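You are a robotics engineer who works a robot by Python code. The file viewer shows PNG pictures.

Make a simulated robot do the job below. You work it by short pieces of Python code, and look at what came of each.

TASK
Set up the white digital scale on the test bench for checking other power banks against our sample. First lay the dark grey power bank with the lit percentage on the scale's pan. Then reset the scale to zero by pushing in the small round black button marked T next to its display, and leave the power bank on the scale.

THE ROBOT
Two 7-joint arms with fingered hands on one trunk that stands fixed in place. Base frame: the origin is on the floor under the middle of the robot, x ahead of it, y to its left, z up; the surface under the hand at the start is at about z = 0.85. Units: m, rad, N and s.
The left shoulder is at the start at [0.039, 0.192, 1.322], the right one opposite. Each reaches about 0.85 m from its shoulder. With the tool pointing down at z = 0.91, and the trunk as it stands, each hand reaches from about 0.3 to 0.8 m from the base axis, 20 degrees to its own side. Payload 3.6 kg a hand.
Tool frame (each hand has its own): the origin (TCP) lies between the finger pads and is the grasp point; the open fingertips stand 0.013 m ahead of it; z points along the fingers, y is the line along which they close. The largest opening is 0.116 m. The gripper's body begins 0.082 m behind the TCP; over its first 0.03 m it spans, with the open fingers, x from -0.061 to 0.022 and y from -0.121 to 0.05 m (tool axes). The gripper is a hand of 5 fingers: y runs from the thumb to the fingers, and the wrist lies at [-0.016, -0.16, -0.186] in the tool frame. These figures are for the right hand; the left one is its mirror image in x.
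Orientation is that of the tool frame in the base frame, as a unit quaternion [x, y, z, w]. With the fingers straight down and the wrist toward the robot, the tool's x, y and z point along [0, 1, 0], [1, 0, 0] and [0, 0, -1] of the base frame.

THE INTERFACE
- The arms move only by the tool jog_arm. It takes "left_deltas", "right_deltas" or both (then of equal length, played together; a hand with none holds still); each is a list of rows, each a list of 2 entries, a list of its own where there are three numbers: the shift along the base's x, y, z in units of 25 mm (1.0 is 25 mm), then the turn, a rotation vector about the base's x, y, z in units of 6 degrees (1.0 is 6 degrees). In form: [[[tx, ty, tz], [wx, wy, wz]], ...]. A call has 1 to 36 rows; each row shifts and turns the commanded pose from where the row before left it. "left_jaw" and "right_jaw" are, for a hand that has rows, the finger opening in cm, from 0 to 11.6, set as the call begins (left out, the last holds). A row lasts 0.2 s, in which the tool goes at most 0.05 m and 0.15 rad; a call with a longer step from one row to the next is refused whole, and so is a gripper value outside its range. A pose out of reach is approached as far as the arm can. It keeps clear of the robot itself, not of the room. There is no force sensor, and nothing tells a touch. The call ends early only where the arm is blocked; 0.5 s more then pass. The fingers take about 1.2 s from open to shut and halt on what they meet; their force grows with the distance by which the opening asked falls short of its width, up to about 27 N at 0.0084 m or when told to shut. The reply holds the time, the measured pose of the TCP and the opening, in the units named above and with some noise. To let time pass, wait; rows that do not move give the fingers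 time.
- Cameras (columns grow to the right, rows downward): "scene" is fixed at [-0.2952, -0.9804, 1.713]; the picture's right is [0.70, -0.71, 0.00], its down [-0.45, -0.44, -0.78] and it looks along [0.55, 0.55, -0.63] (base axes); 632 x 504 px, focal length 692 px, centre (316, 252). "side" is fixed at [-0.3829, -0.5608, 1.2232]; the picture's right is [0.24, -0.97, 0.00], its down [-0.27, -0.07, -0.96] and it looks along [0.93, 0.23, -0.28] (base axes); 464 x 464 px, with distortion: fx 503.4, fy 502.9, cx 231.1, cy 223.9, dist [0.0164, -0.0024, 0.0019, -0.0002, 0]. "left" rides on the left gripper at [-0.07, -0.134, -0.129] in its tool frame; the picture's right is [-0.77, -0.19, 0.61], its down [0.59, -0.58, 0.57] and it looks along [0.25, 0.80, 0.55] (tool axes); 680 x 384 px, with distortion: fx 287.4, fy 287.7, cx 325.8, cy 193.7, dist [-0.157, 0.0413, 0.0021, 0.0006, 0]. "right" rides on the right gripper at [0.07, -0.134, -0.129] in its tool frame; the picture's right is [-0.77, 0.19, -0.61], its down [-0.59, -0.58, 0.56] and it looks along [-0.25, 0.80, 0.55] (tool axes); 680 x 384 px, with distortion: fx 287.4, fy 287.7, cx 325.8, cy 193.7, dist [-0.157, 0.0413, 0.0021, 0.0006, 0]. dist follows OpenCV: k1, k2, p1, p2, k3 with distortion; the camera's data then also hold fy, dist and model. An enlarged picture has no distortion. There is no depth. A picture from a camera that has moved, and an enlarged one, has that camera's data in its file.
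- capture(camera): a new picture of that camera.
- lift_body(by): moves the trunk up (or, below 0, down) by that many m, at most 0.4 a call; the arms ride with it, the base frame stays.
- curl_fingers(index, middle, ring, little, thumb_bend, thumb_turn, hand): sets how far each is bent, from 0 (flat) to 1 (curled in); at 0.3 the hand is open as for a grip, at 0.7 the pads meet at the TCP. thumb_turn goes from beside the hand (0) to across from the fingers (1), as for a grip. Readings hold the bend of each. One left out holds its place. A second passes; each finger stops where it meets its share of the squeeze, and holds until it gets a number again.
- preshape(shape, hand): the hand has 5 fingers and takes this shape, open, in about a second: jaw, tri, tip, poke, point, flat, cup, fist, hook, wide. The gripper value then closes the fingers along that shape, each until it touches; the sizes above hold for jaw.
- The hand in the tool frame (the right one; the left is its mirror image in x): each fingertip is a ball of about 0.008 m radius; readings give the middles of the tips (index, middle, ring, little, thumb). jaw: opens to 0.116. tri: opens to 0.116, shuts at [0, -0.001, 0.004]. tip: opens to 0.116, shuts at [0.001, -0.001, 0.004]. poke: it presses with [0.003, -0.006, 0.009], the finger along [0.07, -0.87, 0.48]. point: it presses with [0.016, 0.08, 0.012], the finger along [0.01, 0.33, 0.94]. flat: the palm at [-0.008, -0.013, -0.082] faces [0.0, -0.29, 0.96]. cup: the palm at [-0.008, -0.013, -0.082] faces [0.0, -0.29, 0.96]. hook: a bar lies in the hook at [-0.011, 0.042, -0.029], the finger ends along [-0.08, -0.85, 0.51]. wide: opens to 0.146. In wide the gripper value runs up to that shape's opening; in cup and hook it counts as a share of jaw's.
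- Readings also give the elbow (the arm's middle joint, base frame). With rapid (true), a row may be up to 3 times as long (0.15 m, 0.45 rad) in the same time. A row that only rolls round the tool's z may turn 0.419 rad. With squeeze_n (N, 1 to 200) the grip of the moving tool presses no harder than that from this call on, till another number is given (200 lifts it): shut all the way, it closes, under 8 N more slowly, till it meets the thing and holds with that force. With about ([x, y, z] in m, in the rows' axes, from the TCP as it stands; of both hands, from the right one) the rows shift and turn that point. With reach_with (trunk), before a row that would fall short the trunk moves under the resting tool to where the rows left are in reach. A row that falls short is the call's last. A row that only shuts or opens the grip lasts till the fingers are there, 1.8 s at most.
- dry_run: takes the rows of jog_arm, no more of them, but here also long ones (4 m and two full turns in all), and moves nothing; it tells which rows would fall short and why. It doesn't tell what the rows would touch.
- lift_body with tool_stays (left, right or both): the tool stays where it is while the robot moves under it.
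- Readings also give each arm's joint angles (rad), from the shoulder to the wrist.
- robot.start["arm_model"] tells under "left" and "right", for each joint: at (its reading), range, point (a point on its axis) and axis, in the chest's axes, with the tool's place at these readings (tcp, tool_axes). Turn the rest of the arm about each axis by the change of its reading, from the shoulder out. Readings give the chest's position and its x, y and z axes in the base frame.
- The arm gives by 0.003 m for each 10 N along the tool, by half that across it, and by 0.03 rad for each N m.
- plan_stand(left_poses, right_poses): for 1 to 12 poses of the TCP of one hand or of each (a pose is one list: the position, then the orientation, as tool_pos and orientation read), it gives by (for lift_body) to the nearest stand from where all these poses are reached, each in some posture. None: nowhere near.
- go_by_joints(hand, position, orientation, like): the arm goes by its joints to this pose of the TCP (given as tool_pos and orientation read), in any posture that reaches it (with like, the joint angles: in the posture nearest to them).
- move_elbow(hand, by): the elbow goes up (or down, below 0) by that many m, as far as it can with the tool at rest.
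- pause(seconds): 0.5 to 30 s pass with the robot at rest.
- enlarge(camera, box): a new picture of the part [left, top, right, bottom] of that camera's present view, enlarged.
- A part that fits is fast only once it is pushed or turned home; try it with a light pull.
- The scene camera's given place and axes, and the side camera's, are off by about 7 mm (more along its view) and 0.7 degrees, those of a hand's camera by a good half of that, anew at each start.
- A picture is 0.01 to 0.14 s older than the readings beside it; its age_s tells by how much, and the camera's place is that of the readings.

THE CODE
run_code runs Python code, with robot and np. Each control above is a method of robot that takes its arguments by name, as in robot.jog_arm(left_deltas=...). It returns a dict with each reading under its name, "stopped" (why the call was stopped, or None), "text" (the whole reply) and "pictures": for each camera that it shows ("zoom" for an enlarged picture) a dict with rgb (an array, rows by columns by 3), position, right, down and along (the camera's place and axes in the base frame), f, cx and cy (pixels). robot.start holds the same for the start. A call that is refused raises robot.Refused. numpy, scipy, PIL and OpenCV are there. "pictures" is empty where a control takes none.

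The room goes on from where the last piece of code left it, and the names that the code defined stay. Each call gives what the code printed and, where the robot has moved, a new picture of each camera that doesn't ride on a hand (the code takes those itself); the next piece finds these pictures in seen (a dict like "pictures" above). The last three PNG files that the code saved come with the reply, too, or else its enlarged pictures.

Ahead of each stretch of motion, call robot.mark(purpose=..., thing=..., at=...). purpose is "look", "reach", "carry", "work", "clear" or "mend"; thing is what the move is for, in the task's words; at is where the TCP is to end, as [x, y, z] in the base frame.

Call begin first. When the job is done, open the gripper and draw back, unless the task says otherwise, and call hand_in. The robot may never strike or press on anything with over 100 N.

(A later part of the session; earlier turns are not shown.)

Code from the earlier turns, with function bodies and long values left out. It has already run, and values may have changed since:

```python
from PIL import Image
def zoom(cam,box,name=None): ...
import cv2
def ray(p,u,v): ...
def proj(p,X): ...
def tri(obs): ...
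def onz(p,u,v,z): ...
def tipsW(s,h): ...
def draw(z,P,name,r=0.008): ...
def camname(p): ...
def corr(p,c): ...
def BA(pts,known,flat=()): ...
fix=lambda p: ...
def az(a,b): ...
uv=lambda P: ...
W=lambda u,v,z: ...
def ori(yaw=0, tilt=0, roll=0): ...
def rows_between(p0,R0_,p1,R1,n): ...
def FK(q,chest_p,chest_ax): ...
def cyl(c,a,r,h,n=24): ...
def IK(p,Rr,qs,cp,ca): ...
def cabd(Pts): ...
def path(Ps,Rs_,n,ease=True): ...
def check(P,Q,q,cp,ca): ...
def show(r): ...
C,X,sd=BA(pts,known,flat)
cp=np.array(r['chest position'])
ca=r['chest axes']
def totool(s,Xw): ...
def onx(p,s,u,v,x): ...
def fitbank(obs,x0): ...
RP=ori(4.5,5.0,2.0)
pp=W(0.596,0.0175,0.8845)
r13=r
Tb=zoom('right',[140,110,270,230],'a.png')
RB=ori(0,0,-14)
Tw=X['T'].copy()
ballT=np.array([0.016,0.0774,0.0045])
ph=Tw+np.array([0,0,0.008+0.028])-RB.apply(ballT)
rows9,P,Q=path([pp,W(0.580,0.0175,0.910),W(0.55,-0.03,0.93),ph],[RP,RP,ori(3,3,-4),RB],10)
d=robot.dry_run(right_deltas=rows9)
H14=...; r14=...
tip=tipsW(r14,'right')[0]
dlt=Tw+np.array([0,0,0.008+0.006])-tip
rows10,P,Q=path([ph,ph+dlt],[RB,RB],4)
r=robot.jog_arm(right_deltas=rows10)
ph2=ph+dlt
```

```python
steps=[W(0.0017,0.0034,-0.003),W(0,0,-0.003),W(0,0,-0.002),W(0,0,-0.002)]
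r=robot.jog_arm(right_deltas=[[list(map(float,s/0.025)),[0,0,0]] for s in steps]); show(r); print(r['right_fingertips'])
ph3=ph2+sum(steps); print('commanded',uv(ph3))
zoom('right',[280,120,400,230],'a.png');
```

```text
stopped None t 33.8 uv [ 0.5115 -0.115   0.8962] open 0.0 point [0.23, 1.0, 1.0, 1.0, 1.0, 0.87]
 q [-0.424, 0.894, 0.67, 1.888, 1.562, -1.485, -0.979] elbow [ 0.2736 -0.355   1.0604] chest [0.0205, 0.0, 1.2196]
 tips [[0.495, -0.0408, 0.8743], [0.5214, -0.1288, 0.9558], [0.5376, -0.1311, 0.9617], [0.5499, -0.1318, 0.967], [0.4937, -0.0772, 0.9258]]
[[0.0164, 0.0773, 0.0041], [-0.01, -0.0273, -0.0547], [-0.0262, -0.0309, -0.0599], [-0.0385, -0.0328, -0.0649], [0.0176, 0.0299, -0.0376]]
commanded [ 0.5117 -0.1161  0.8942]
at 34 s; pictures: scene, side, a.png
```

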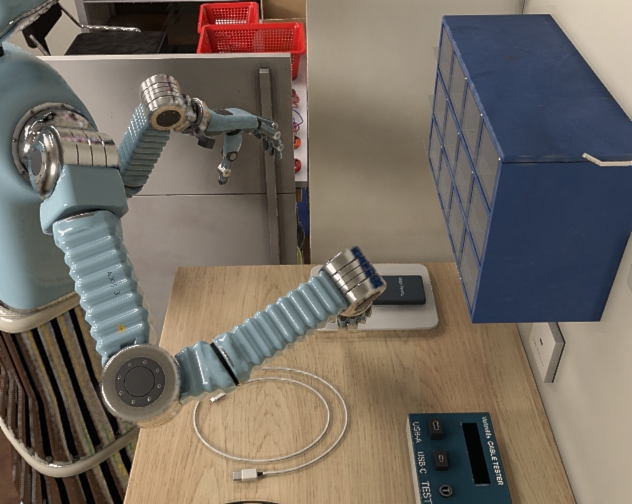

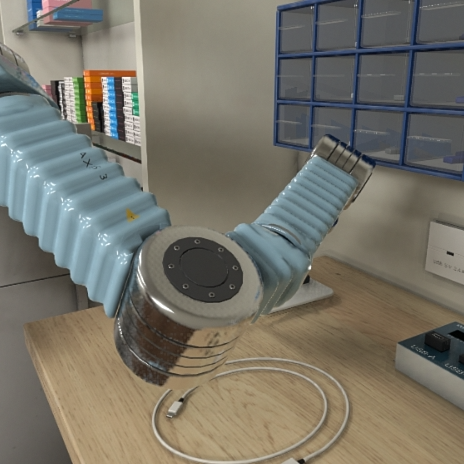

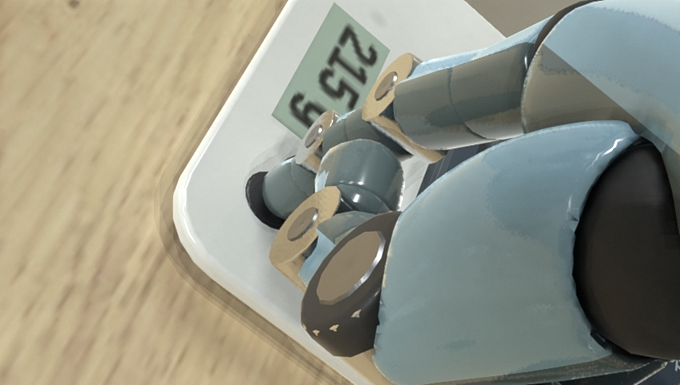

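```python
Bz=zoom('right',[295,150,355,200],'a.png')
h=fix(Bz); im=np.ascontiguousarray(Bz['rgb'].copy())
for zz,col in ((0.8690,(255,0,0)),(0.8665,(0,255,0))):
    for t in np.linspace(0,2*np.pi,60):
        u=proj(h,W(0.4955+0.0089*np.cos(t),-0.0408+0.0089*np.sin(t),zz)); cv2.circle(im,(int(u[0]),int(u[1])),1,col,-1)
Image.fromarray(im).save('b.png')
```

```text
at 34 s; pictures: a.png, b.png
```

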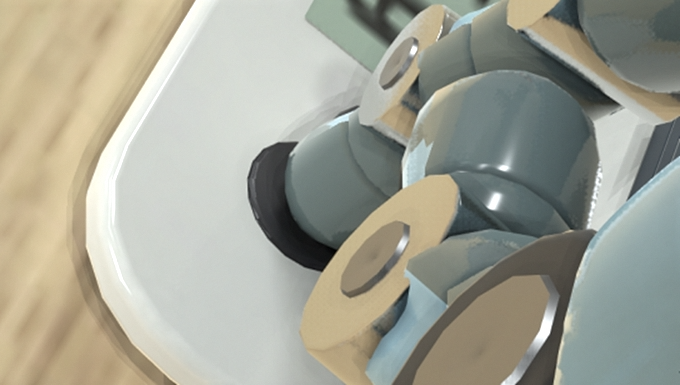

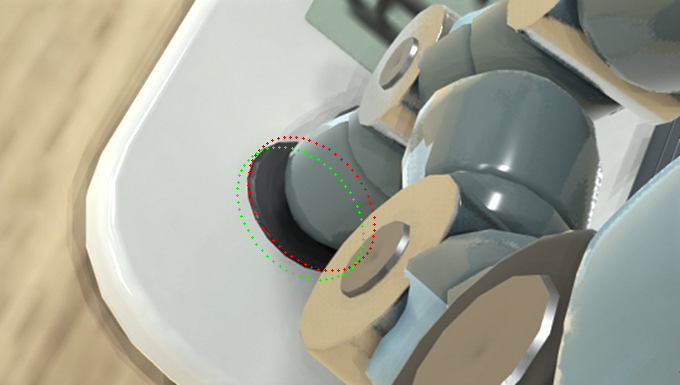

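```python
r=robot.jog_arm(right_deltas=[[[0,0,-0.002/0.025],[0,0,0]]]); show(r); print(r['right_fingertips'])
ph4=ph3+np.array([0,0,-0.002]); print('commanded',uv(ph4))
zoom('right',[280,120,400,230],'a.png');zoom('right',[295,150,355,200],'b.png');
```

```text
stopped None t 34.1 uv [ 0.5116 -0.1153  0.8958] open 0.0 point [0.23, 1.0, 1.0, 1.0, 1.0, 0.87]
 q [-0.424, 0.892, 0.67, 1.885, 1.564, -1.485, -0.984] elbow [ 0.2733 -0.3516  1.0591] chest [0.0204, 0.0002, 1.2207]
 tips [[0.4951, -0.0405, 0.874], [0.5215, -0.1294, 0.9553], [0.5377, -0.1317, 0.9612], [0.55, -0.1323, 0.9665], [0.4938, -0.0776, 0.9256]]
[[0.0163, 0.0778, 0.0042], [-0.01, -0.0273, -0.0547], [-0.0262, -0.0309, -0.0599], [-0.0385, -0.0328, -0.0649], [0.0176, 0.0299, -0.0376]]
commanded [ 0.5117 -0.1161  0.8922]
at 34 s; pictures: scene, side, a.png, b.png
```

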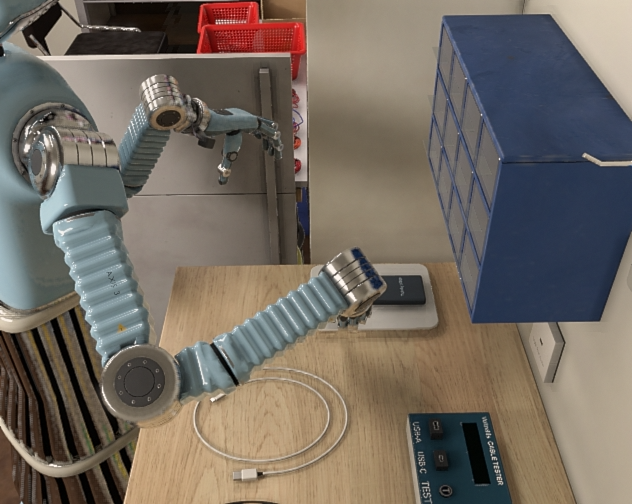

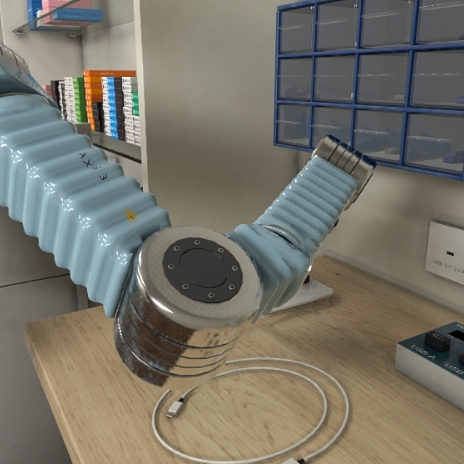

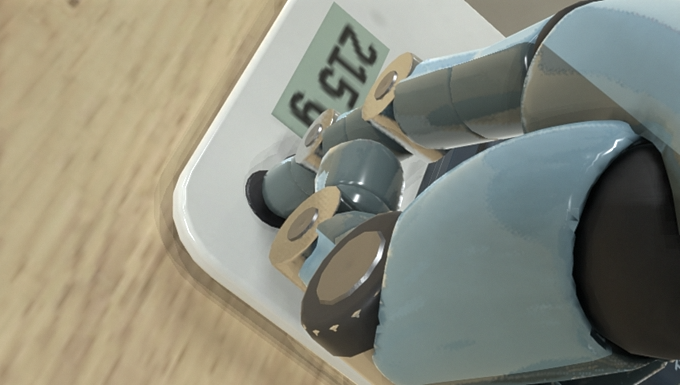

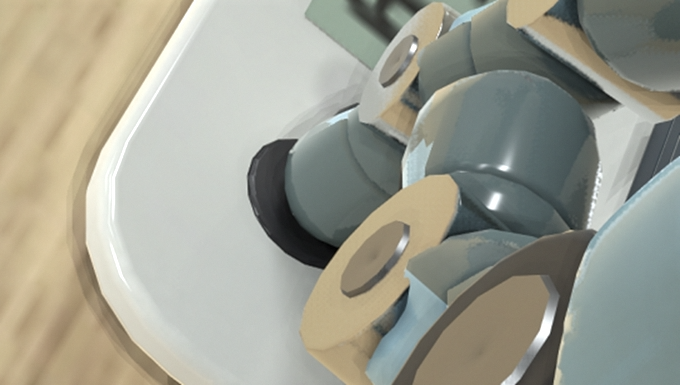

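```python
ph5=ph4+np.array([0,0,0.03])
robot.mark(purpose='clear',thing='black button marked T',at=list(map(float,ph5)))
rows11,P,Q=path([ph4,ph5],[RB,RB],4)
r=robot.jog_arm(right_deltas=rows11); show(r)
zoom('right',[270,110,400,230],'a.png');
```

```text
stopped None t 35.2 uv [ 0.5119 -0.1154  0.9226] open 0.1079 point [0.23, 1.0, 1.0, 1.0, 1.0, 0.87]
 q [-0.433, 0.934, 0.721, 1.922, 1.595, -1.52, -0.923] elbow [ 0.2829 -0.36    1.0727] chest [0.0217, -0.0004, 1.22]
 tips [[0.4965, -0.0416, 0.9003], [0.5216, -0.1287, 0.9823], [0.5378, -0.1309, 0.9883], [0.5501, -0.1316, 0.9937], [0.4942, -0.0773, 0.9518]]
at 35 s; pictures: scene, side, a.png
```

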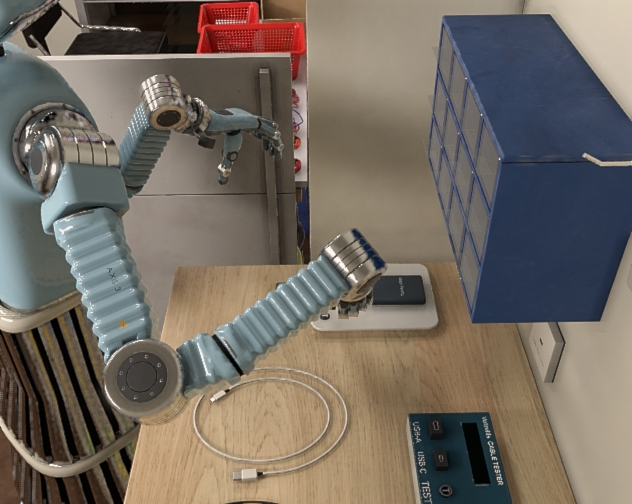

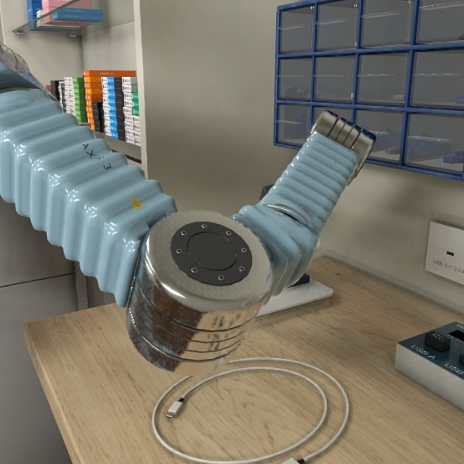

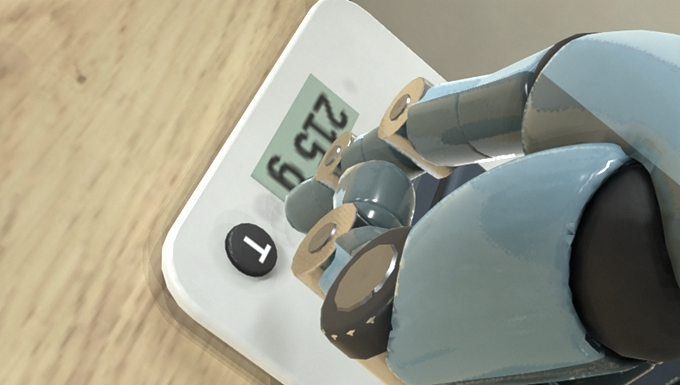

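```python
r=robot.pause(seconds=2); print(r['time'])
zoom('right',[270,110,400,230],'a.png');
```

```text
37.2
at 37 s; pictures: scene, side, a.png
```

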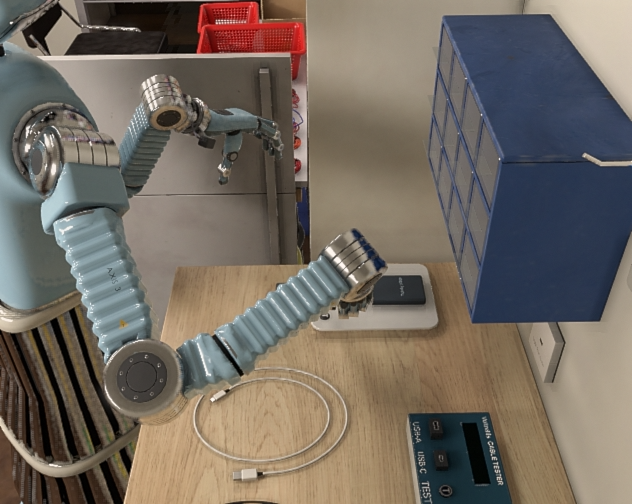

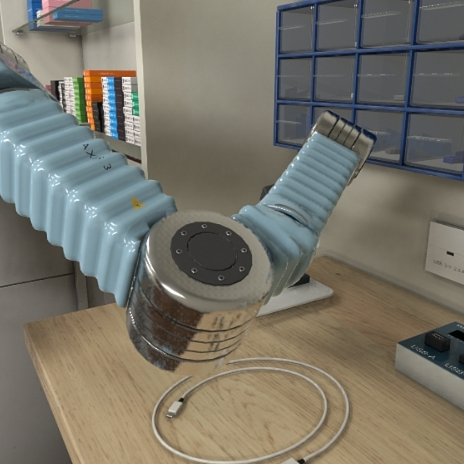

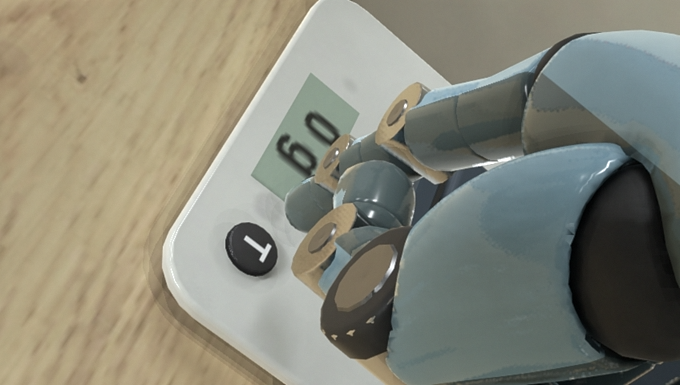

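```python
pe=W(0.475,-0.19,1.01); RE=ori(0,0,-5)
rows12,P,Q=path([ph5,W(0.50,-0.135,0.965),pe],[RB,RB,RE],8)
d=robot.dry_run(right_deltas=rows12); print(d['text'])
if 'every row is in reach' in d['text']:
    robot.mark(purpose='clear',thing='white digital scale',at=list(map(float,pe)))
    r=robot.jog_arm(right_deltas=rows12,right_jaw=11.6); show(r)
    if r['right_bend'][1]>0.6:
        r=robot.preshape(shape='jaw',hand='right'); show(r)
    zoom('scene',[295,240,450,350],'a.png'); zoom('side',[170,230,350,350],'b.png'); zoom('right',[150,100,450,330],'c.png')
```

```text
every row is in reach
right fingertips at the last pose, as now bent (base frame): [[0.241, -0.406, 1.0], [0.189, -0.494, 1.067], [0.198, -0.508, 1.073], [0.206, -0.517, 1.078], [0.208, -0.436, 1.045]]
stopped None t 39.3 uv [ 0.4751 -0.19    1.0103] open 0.0 point [0.23, 1.0, 1.0, 1.0, 1.0, 0.87]
 q [-0.625, 0.881, 1.122, 1.885, 1.915, -1.705, -1.038] elbow [ 0.2326 -0.3864  1.0929] chest [0.0214, -0.0004, 1.2199]
 tips [[0.4597, -0.1135, 1.0001], [0.4851, -0.2125, 1.0671], [0.5013, -0.2157, 1.0726], [0.5136, -0.2172, 1.0777], [0.4576, -0.1569, 1.0452]]
stopped None t 40.2 uv [ 0.475  -0.1889  1.011 ] open 0.1055 jaw [0.3, 0.33, 0.35, 0.39, 0.36, 0.97]
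 q [-0.623, 0.885, 1.122, 1.887, 1.915, -1.705, -1.035] elbow [ 0.2323 -0.3875  1.0951] chest [0.0217, -0.0004, 1.2198]
 tips [[0.4668, -0.1231, 1.0016], [0.485, -0.1285, 0.9996], [0.5035, -0.1292, 1.0043], [0.5189, -0.1333, 1.0173], [0.473, -0.248, 1.0108]]
at 43 s; pictures: scene, side, a.png, b.png, c.png
```

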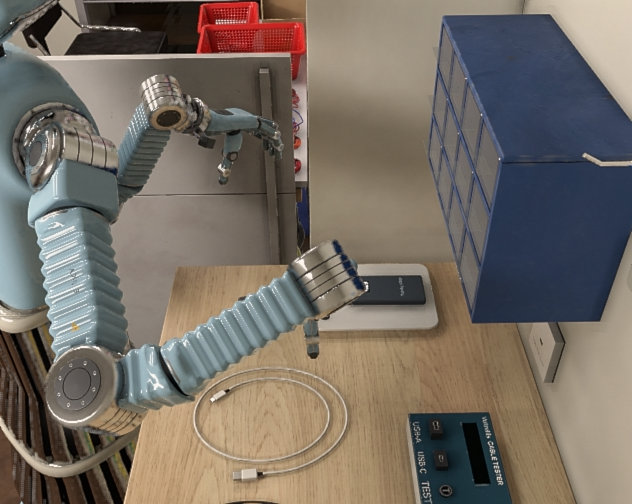

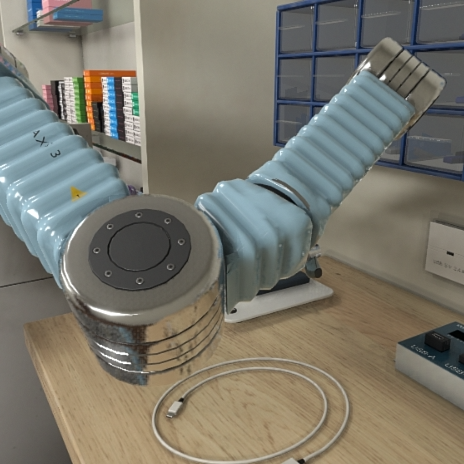

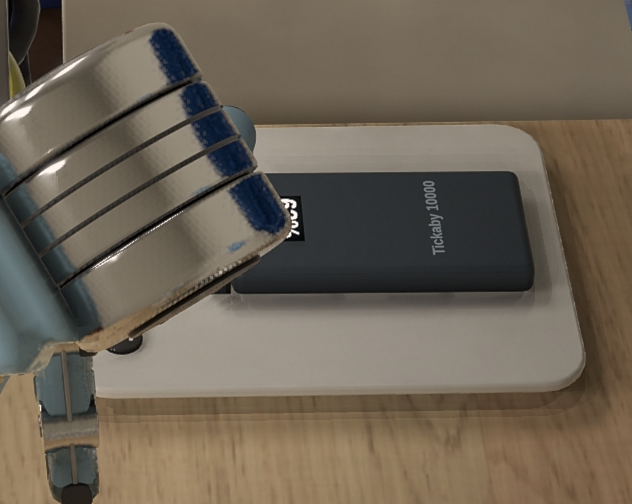

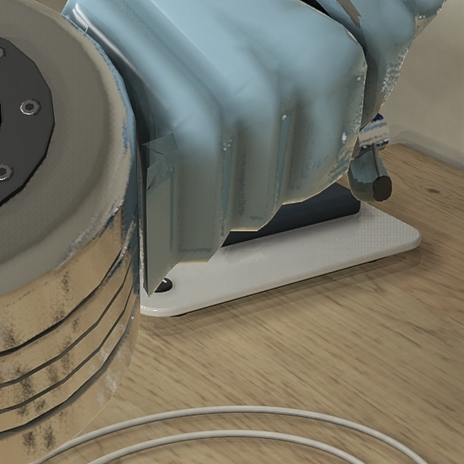

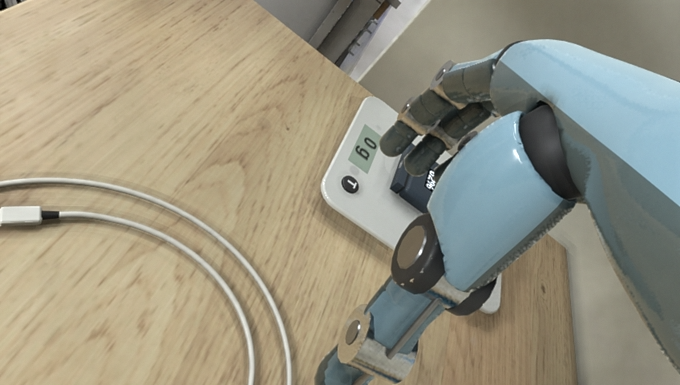

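Request:
hand_in()

```text
Handed in.
```

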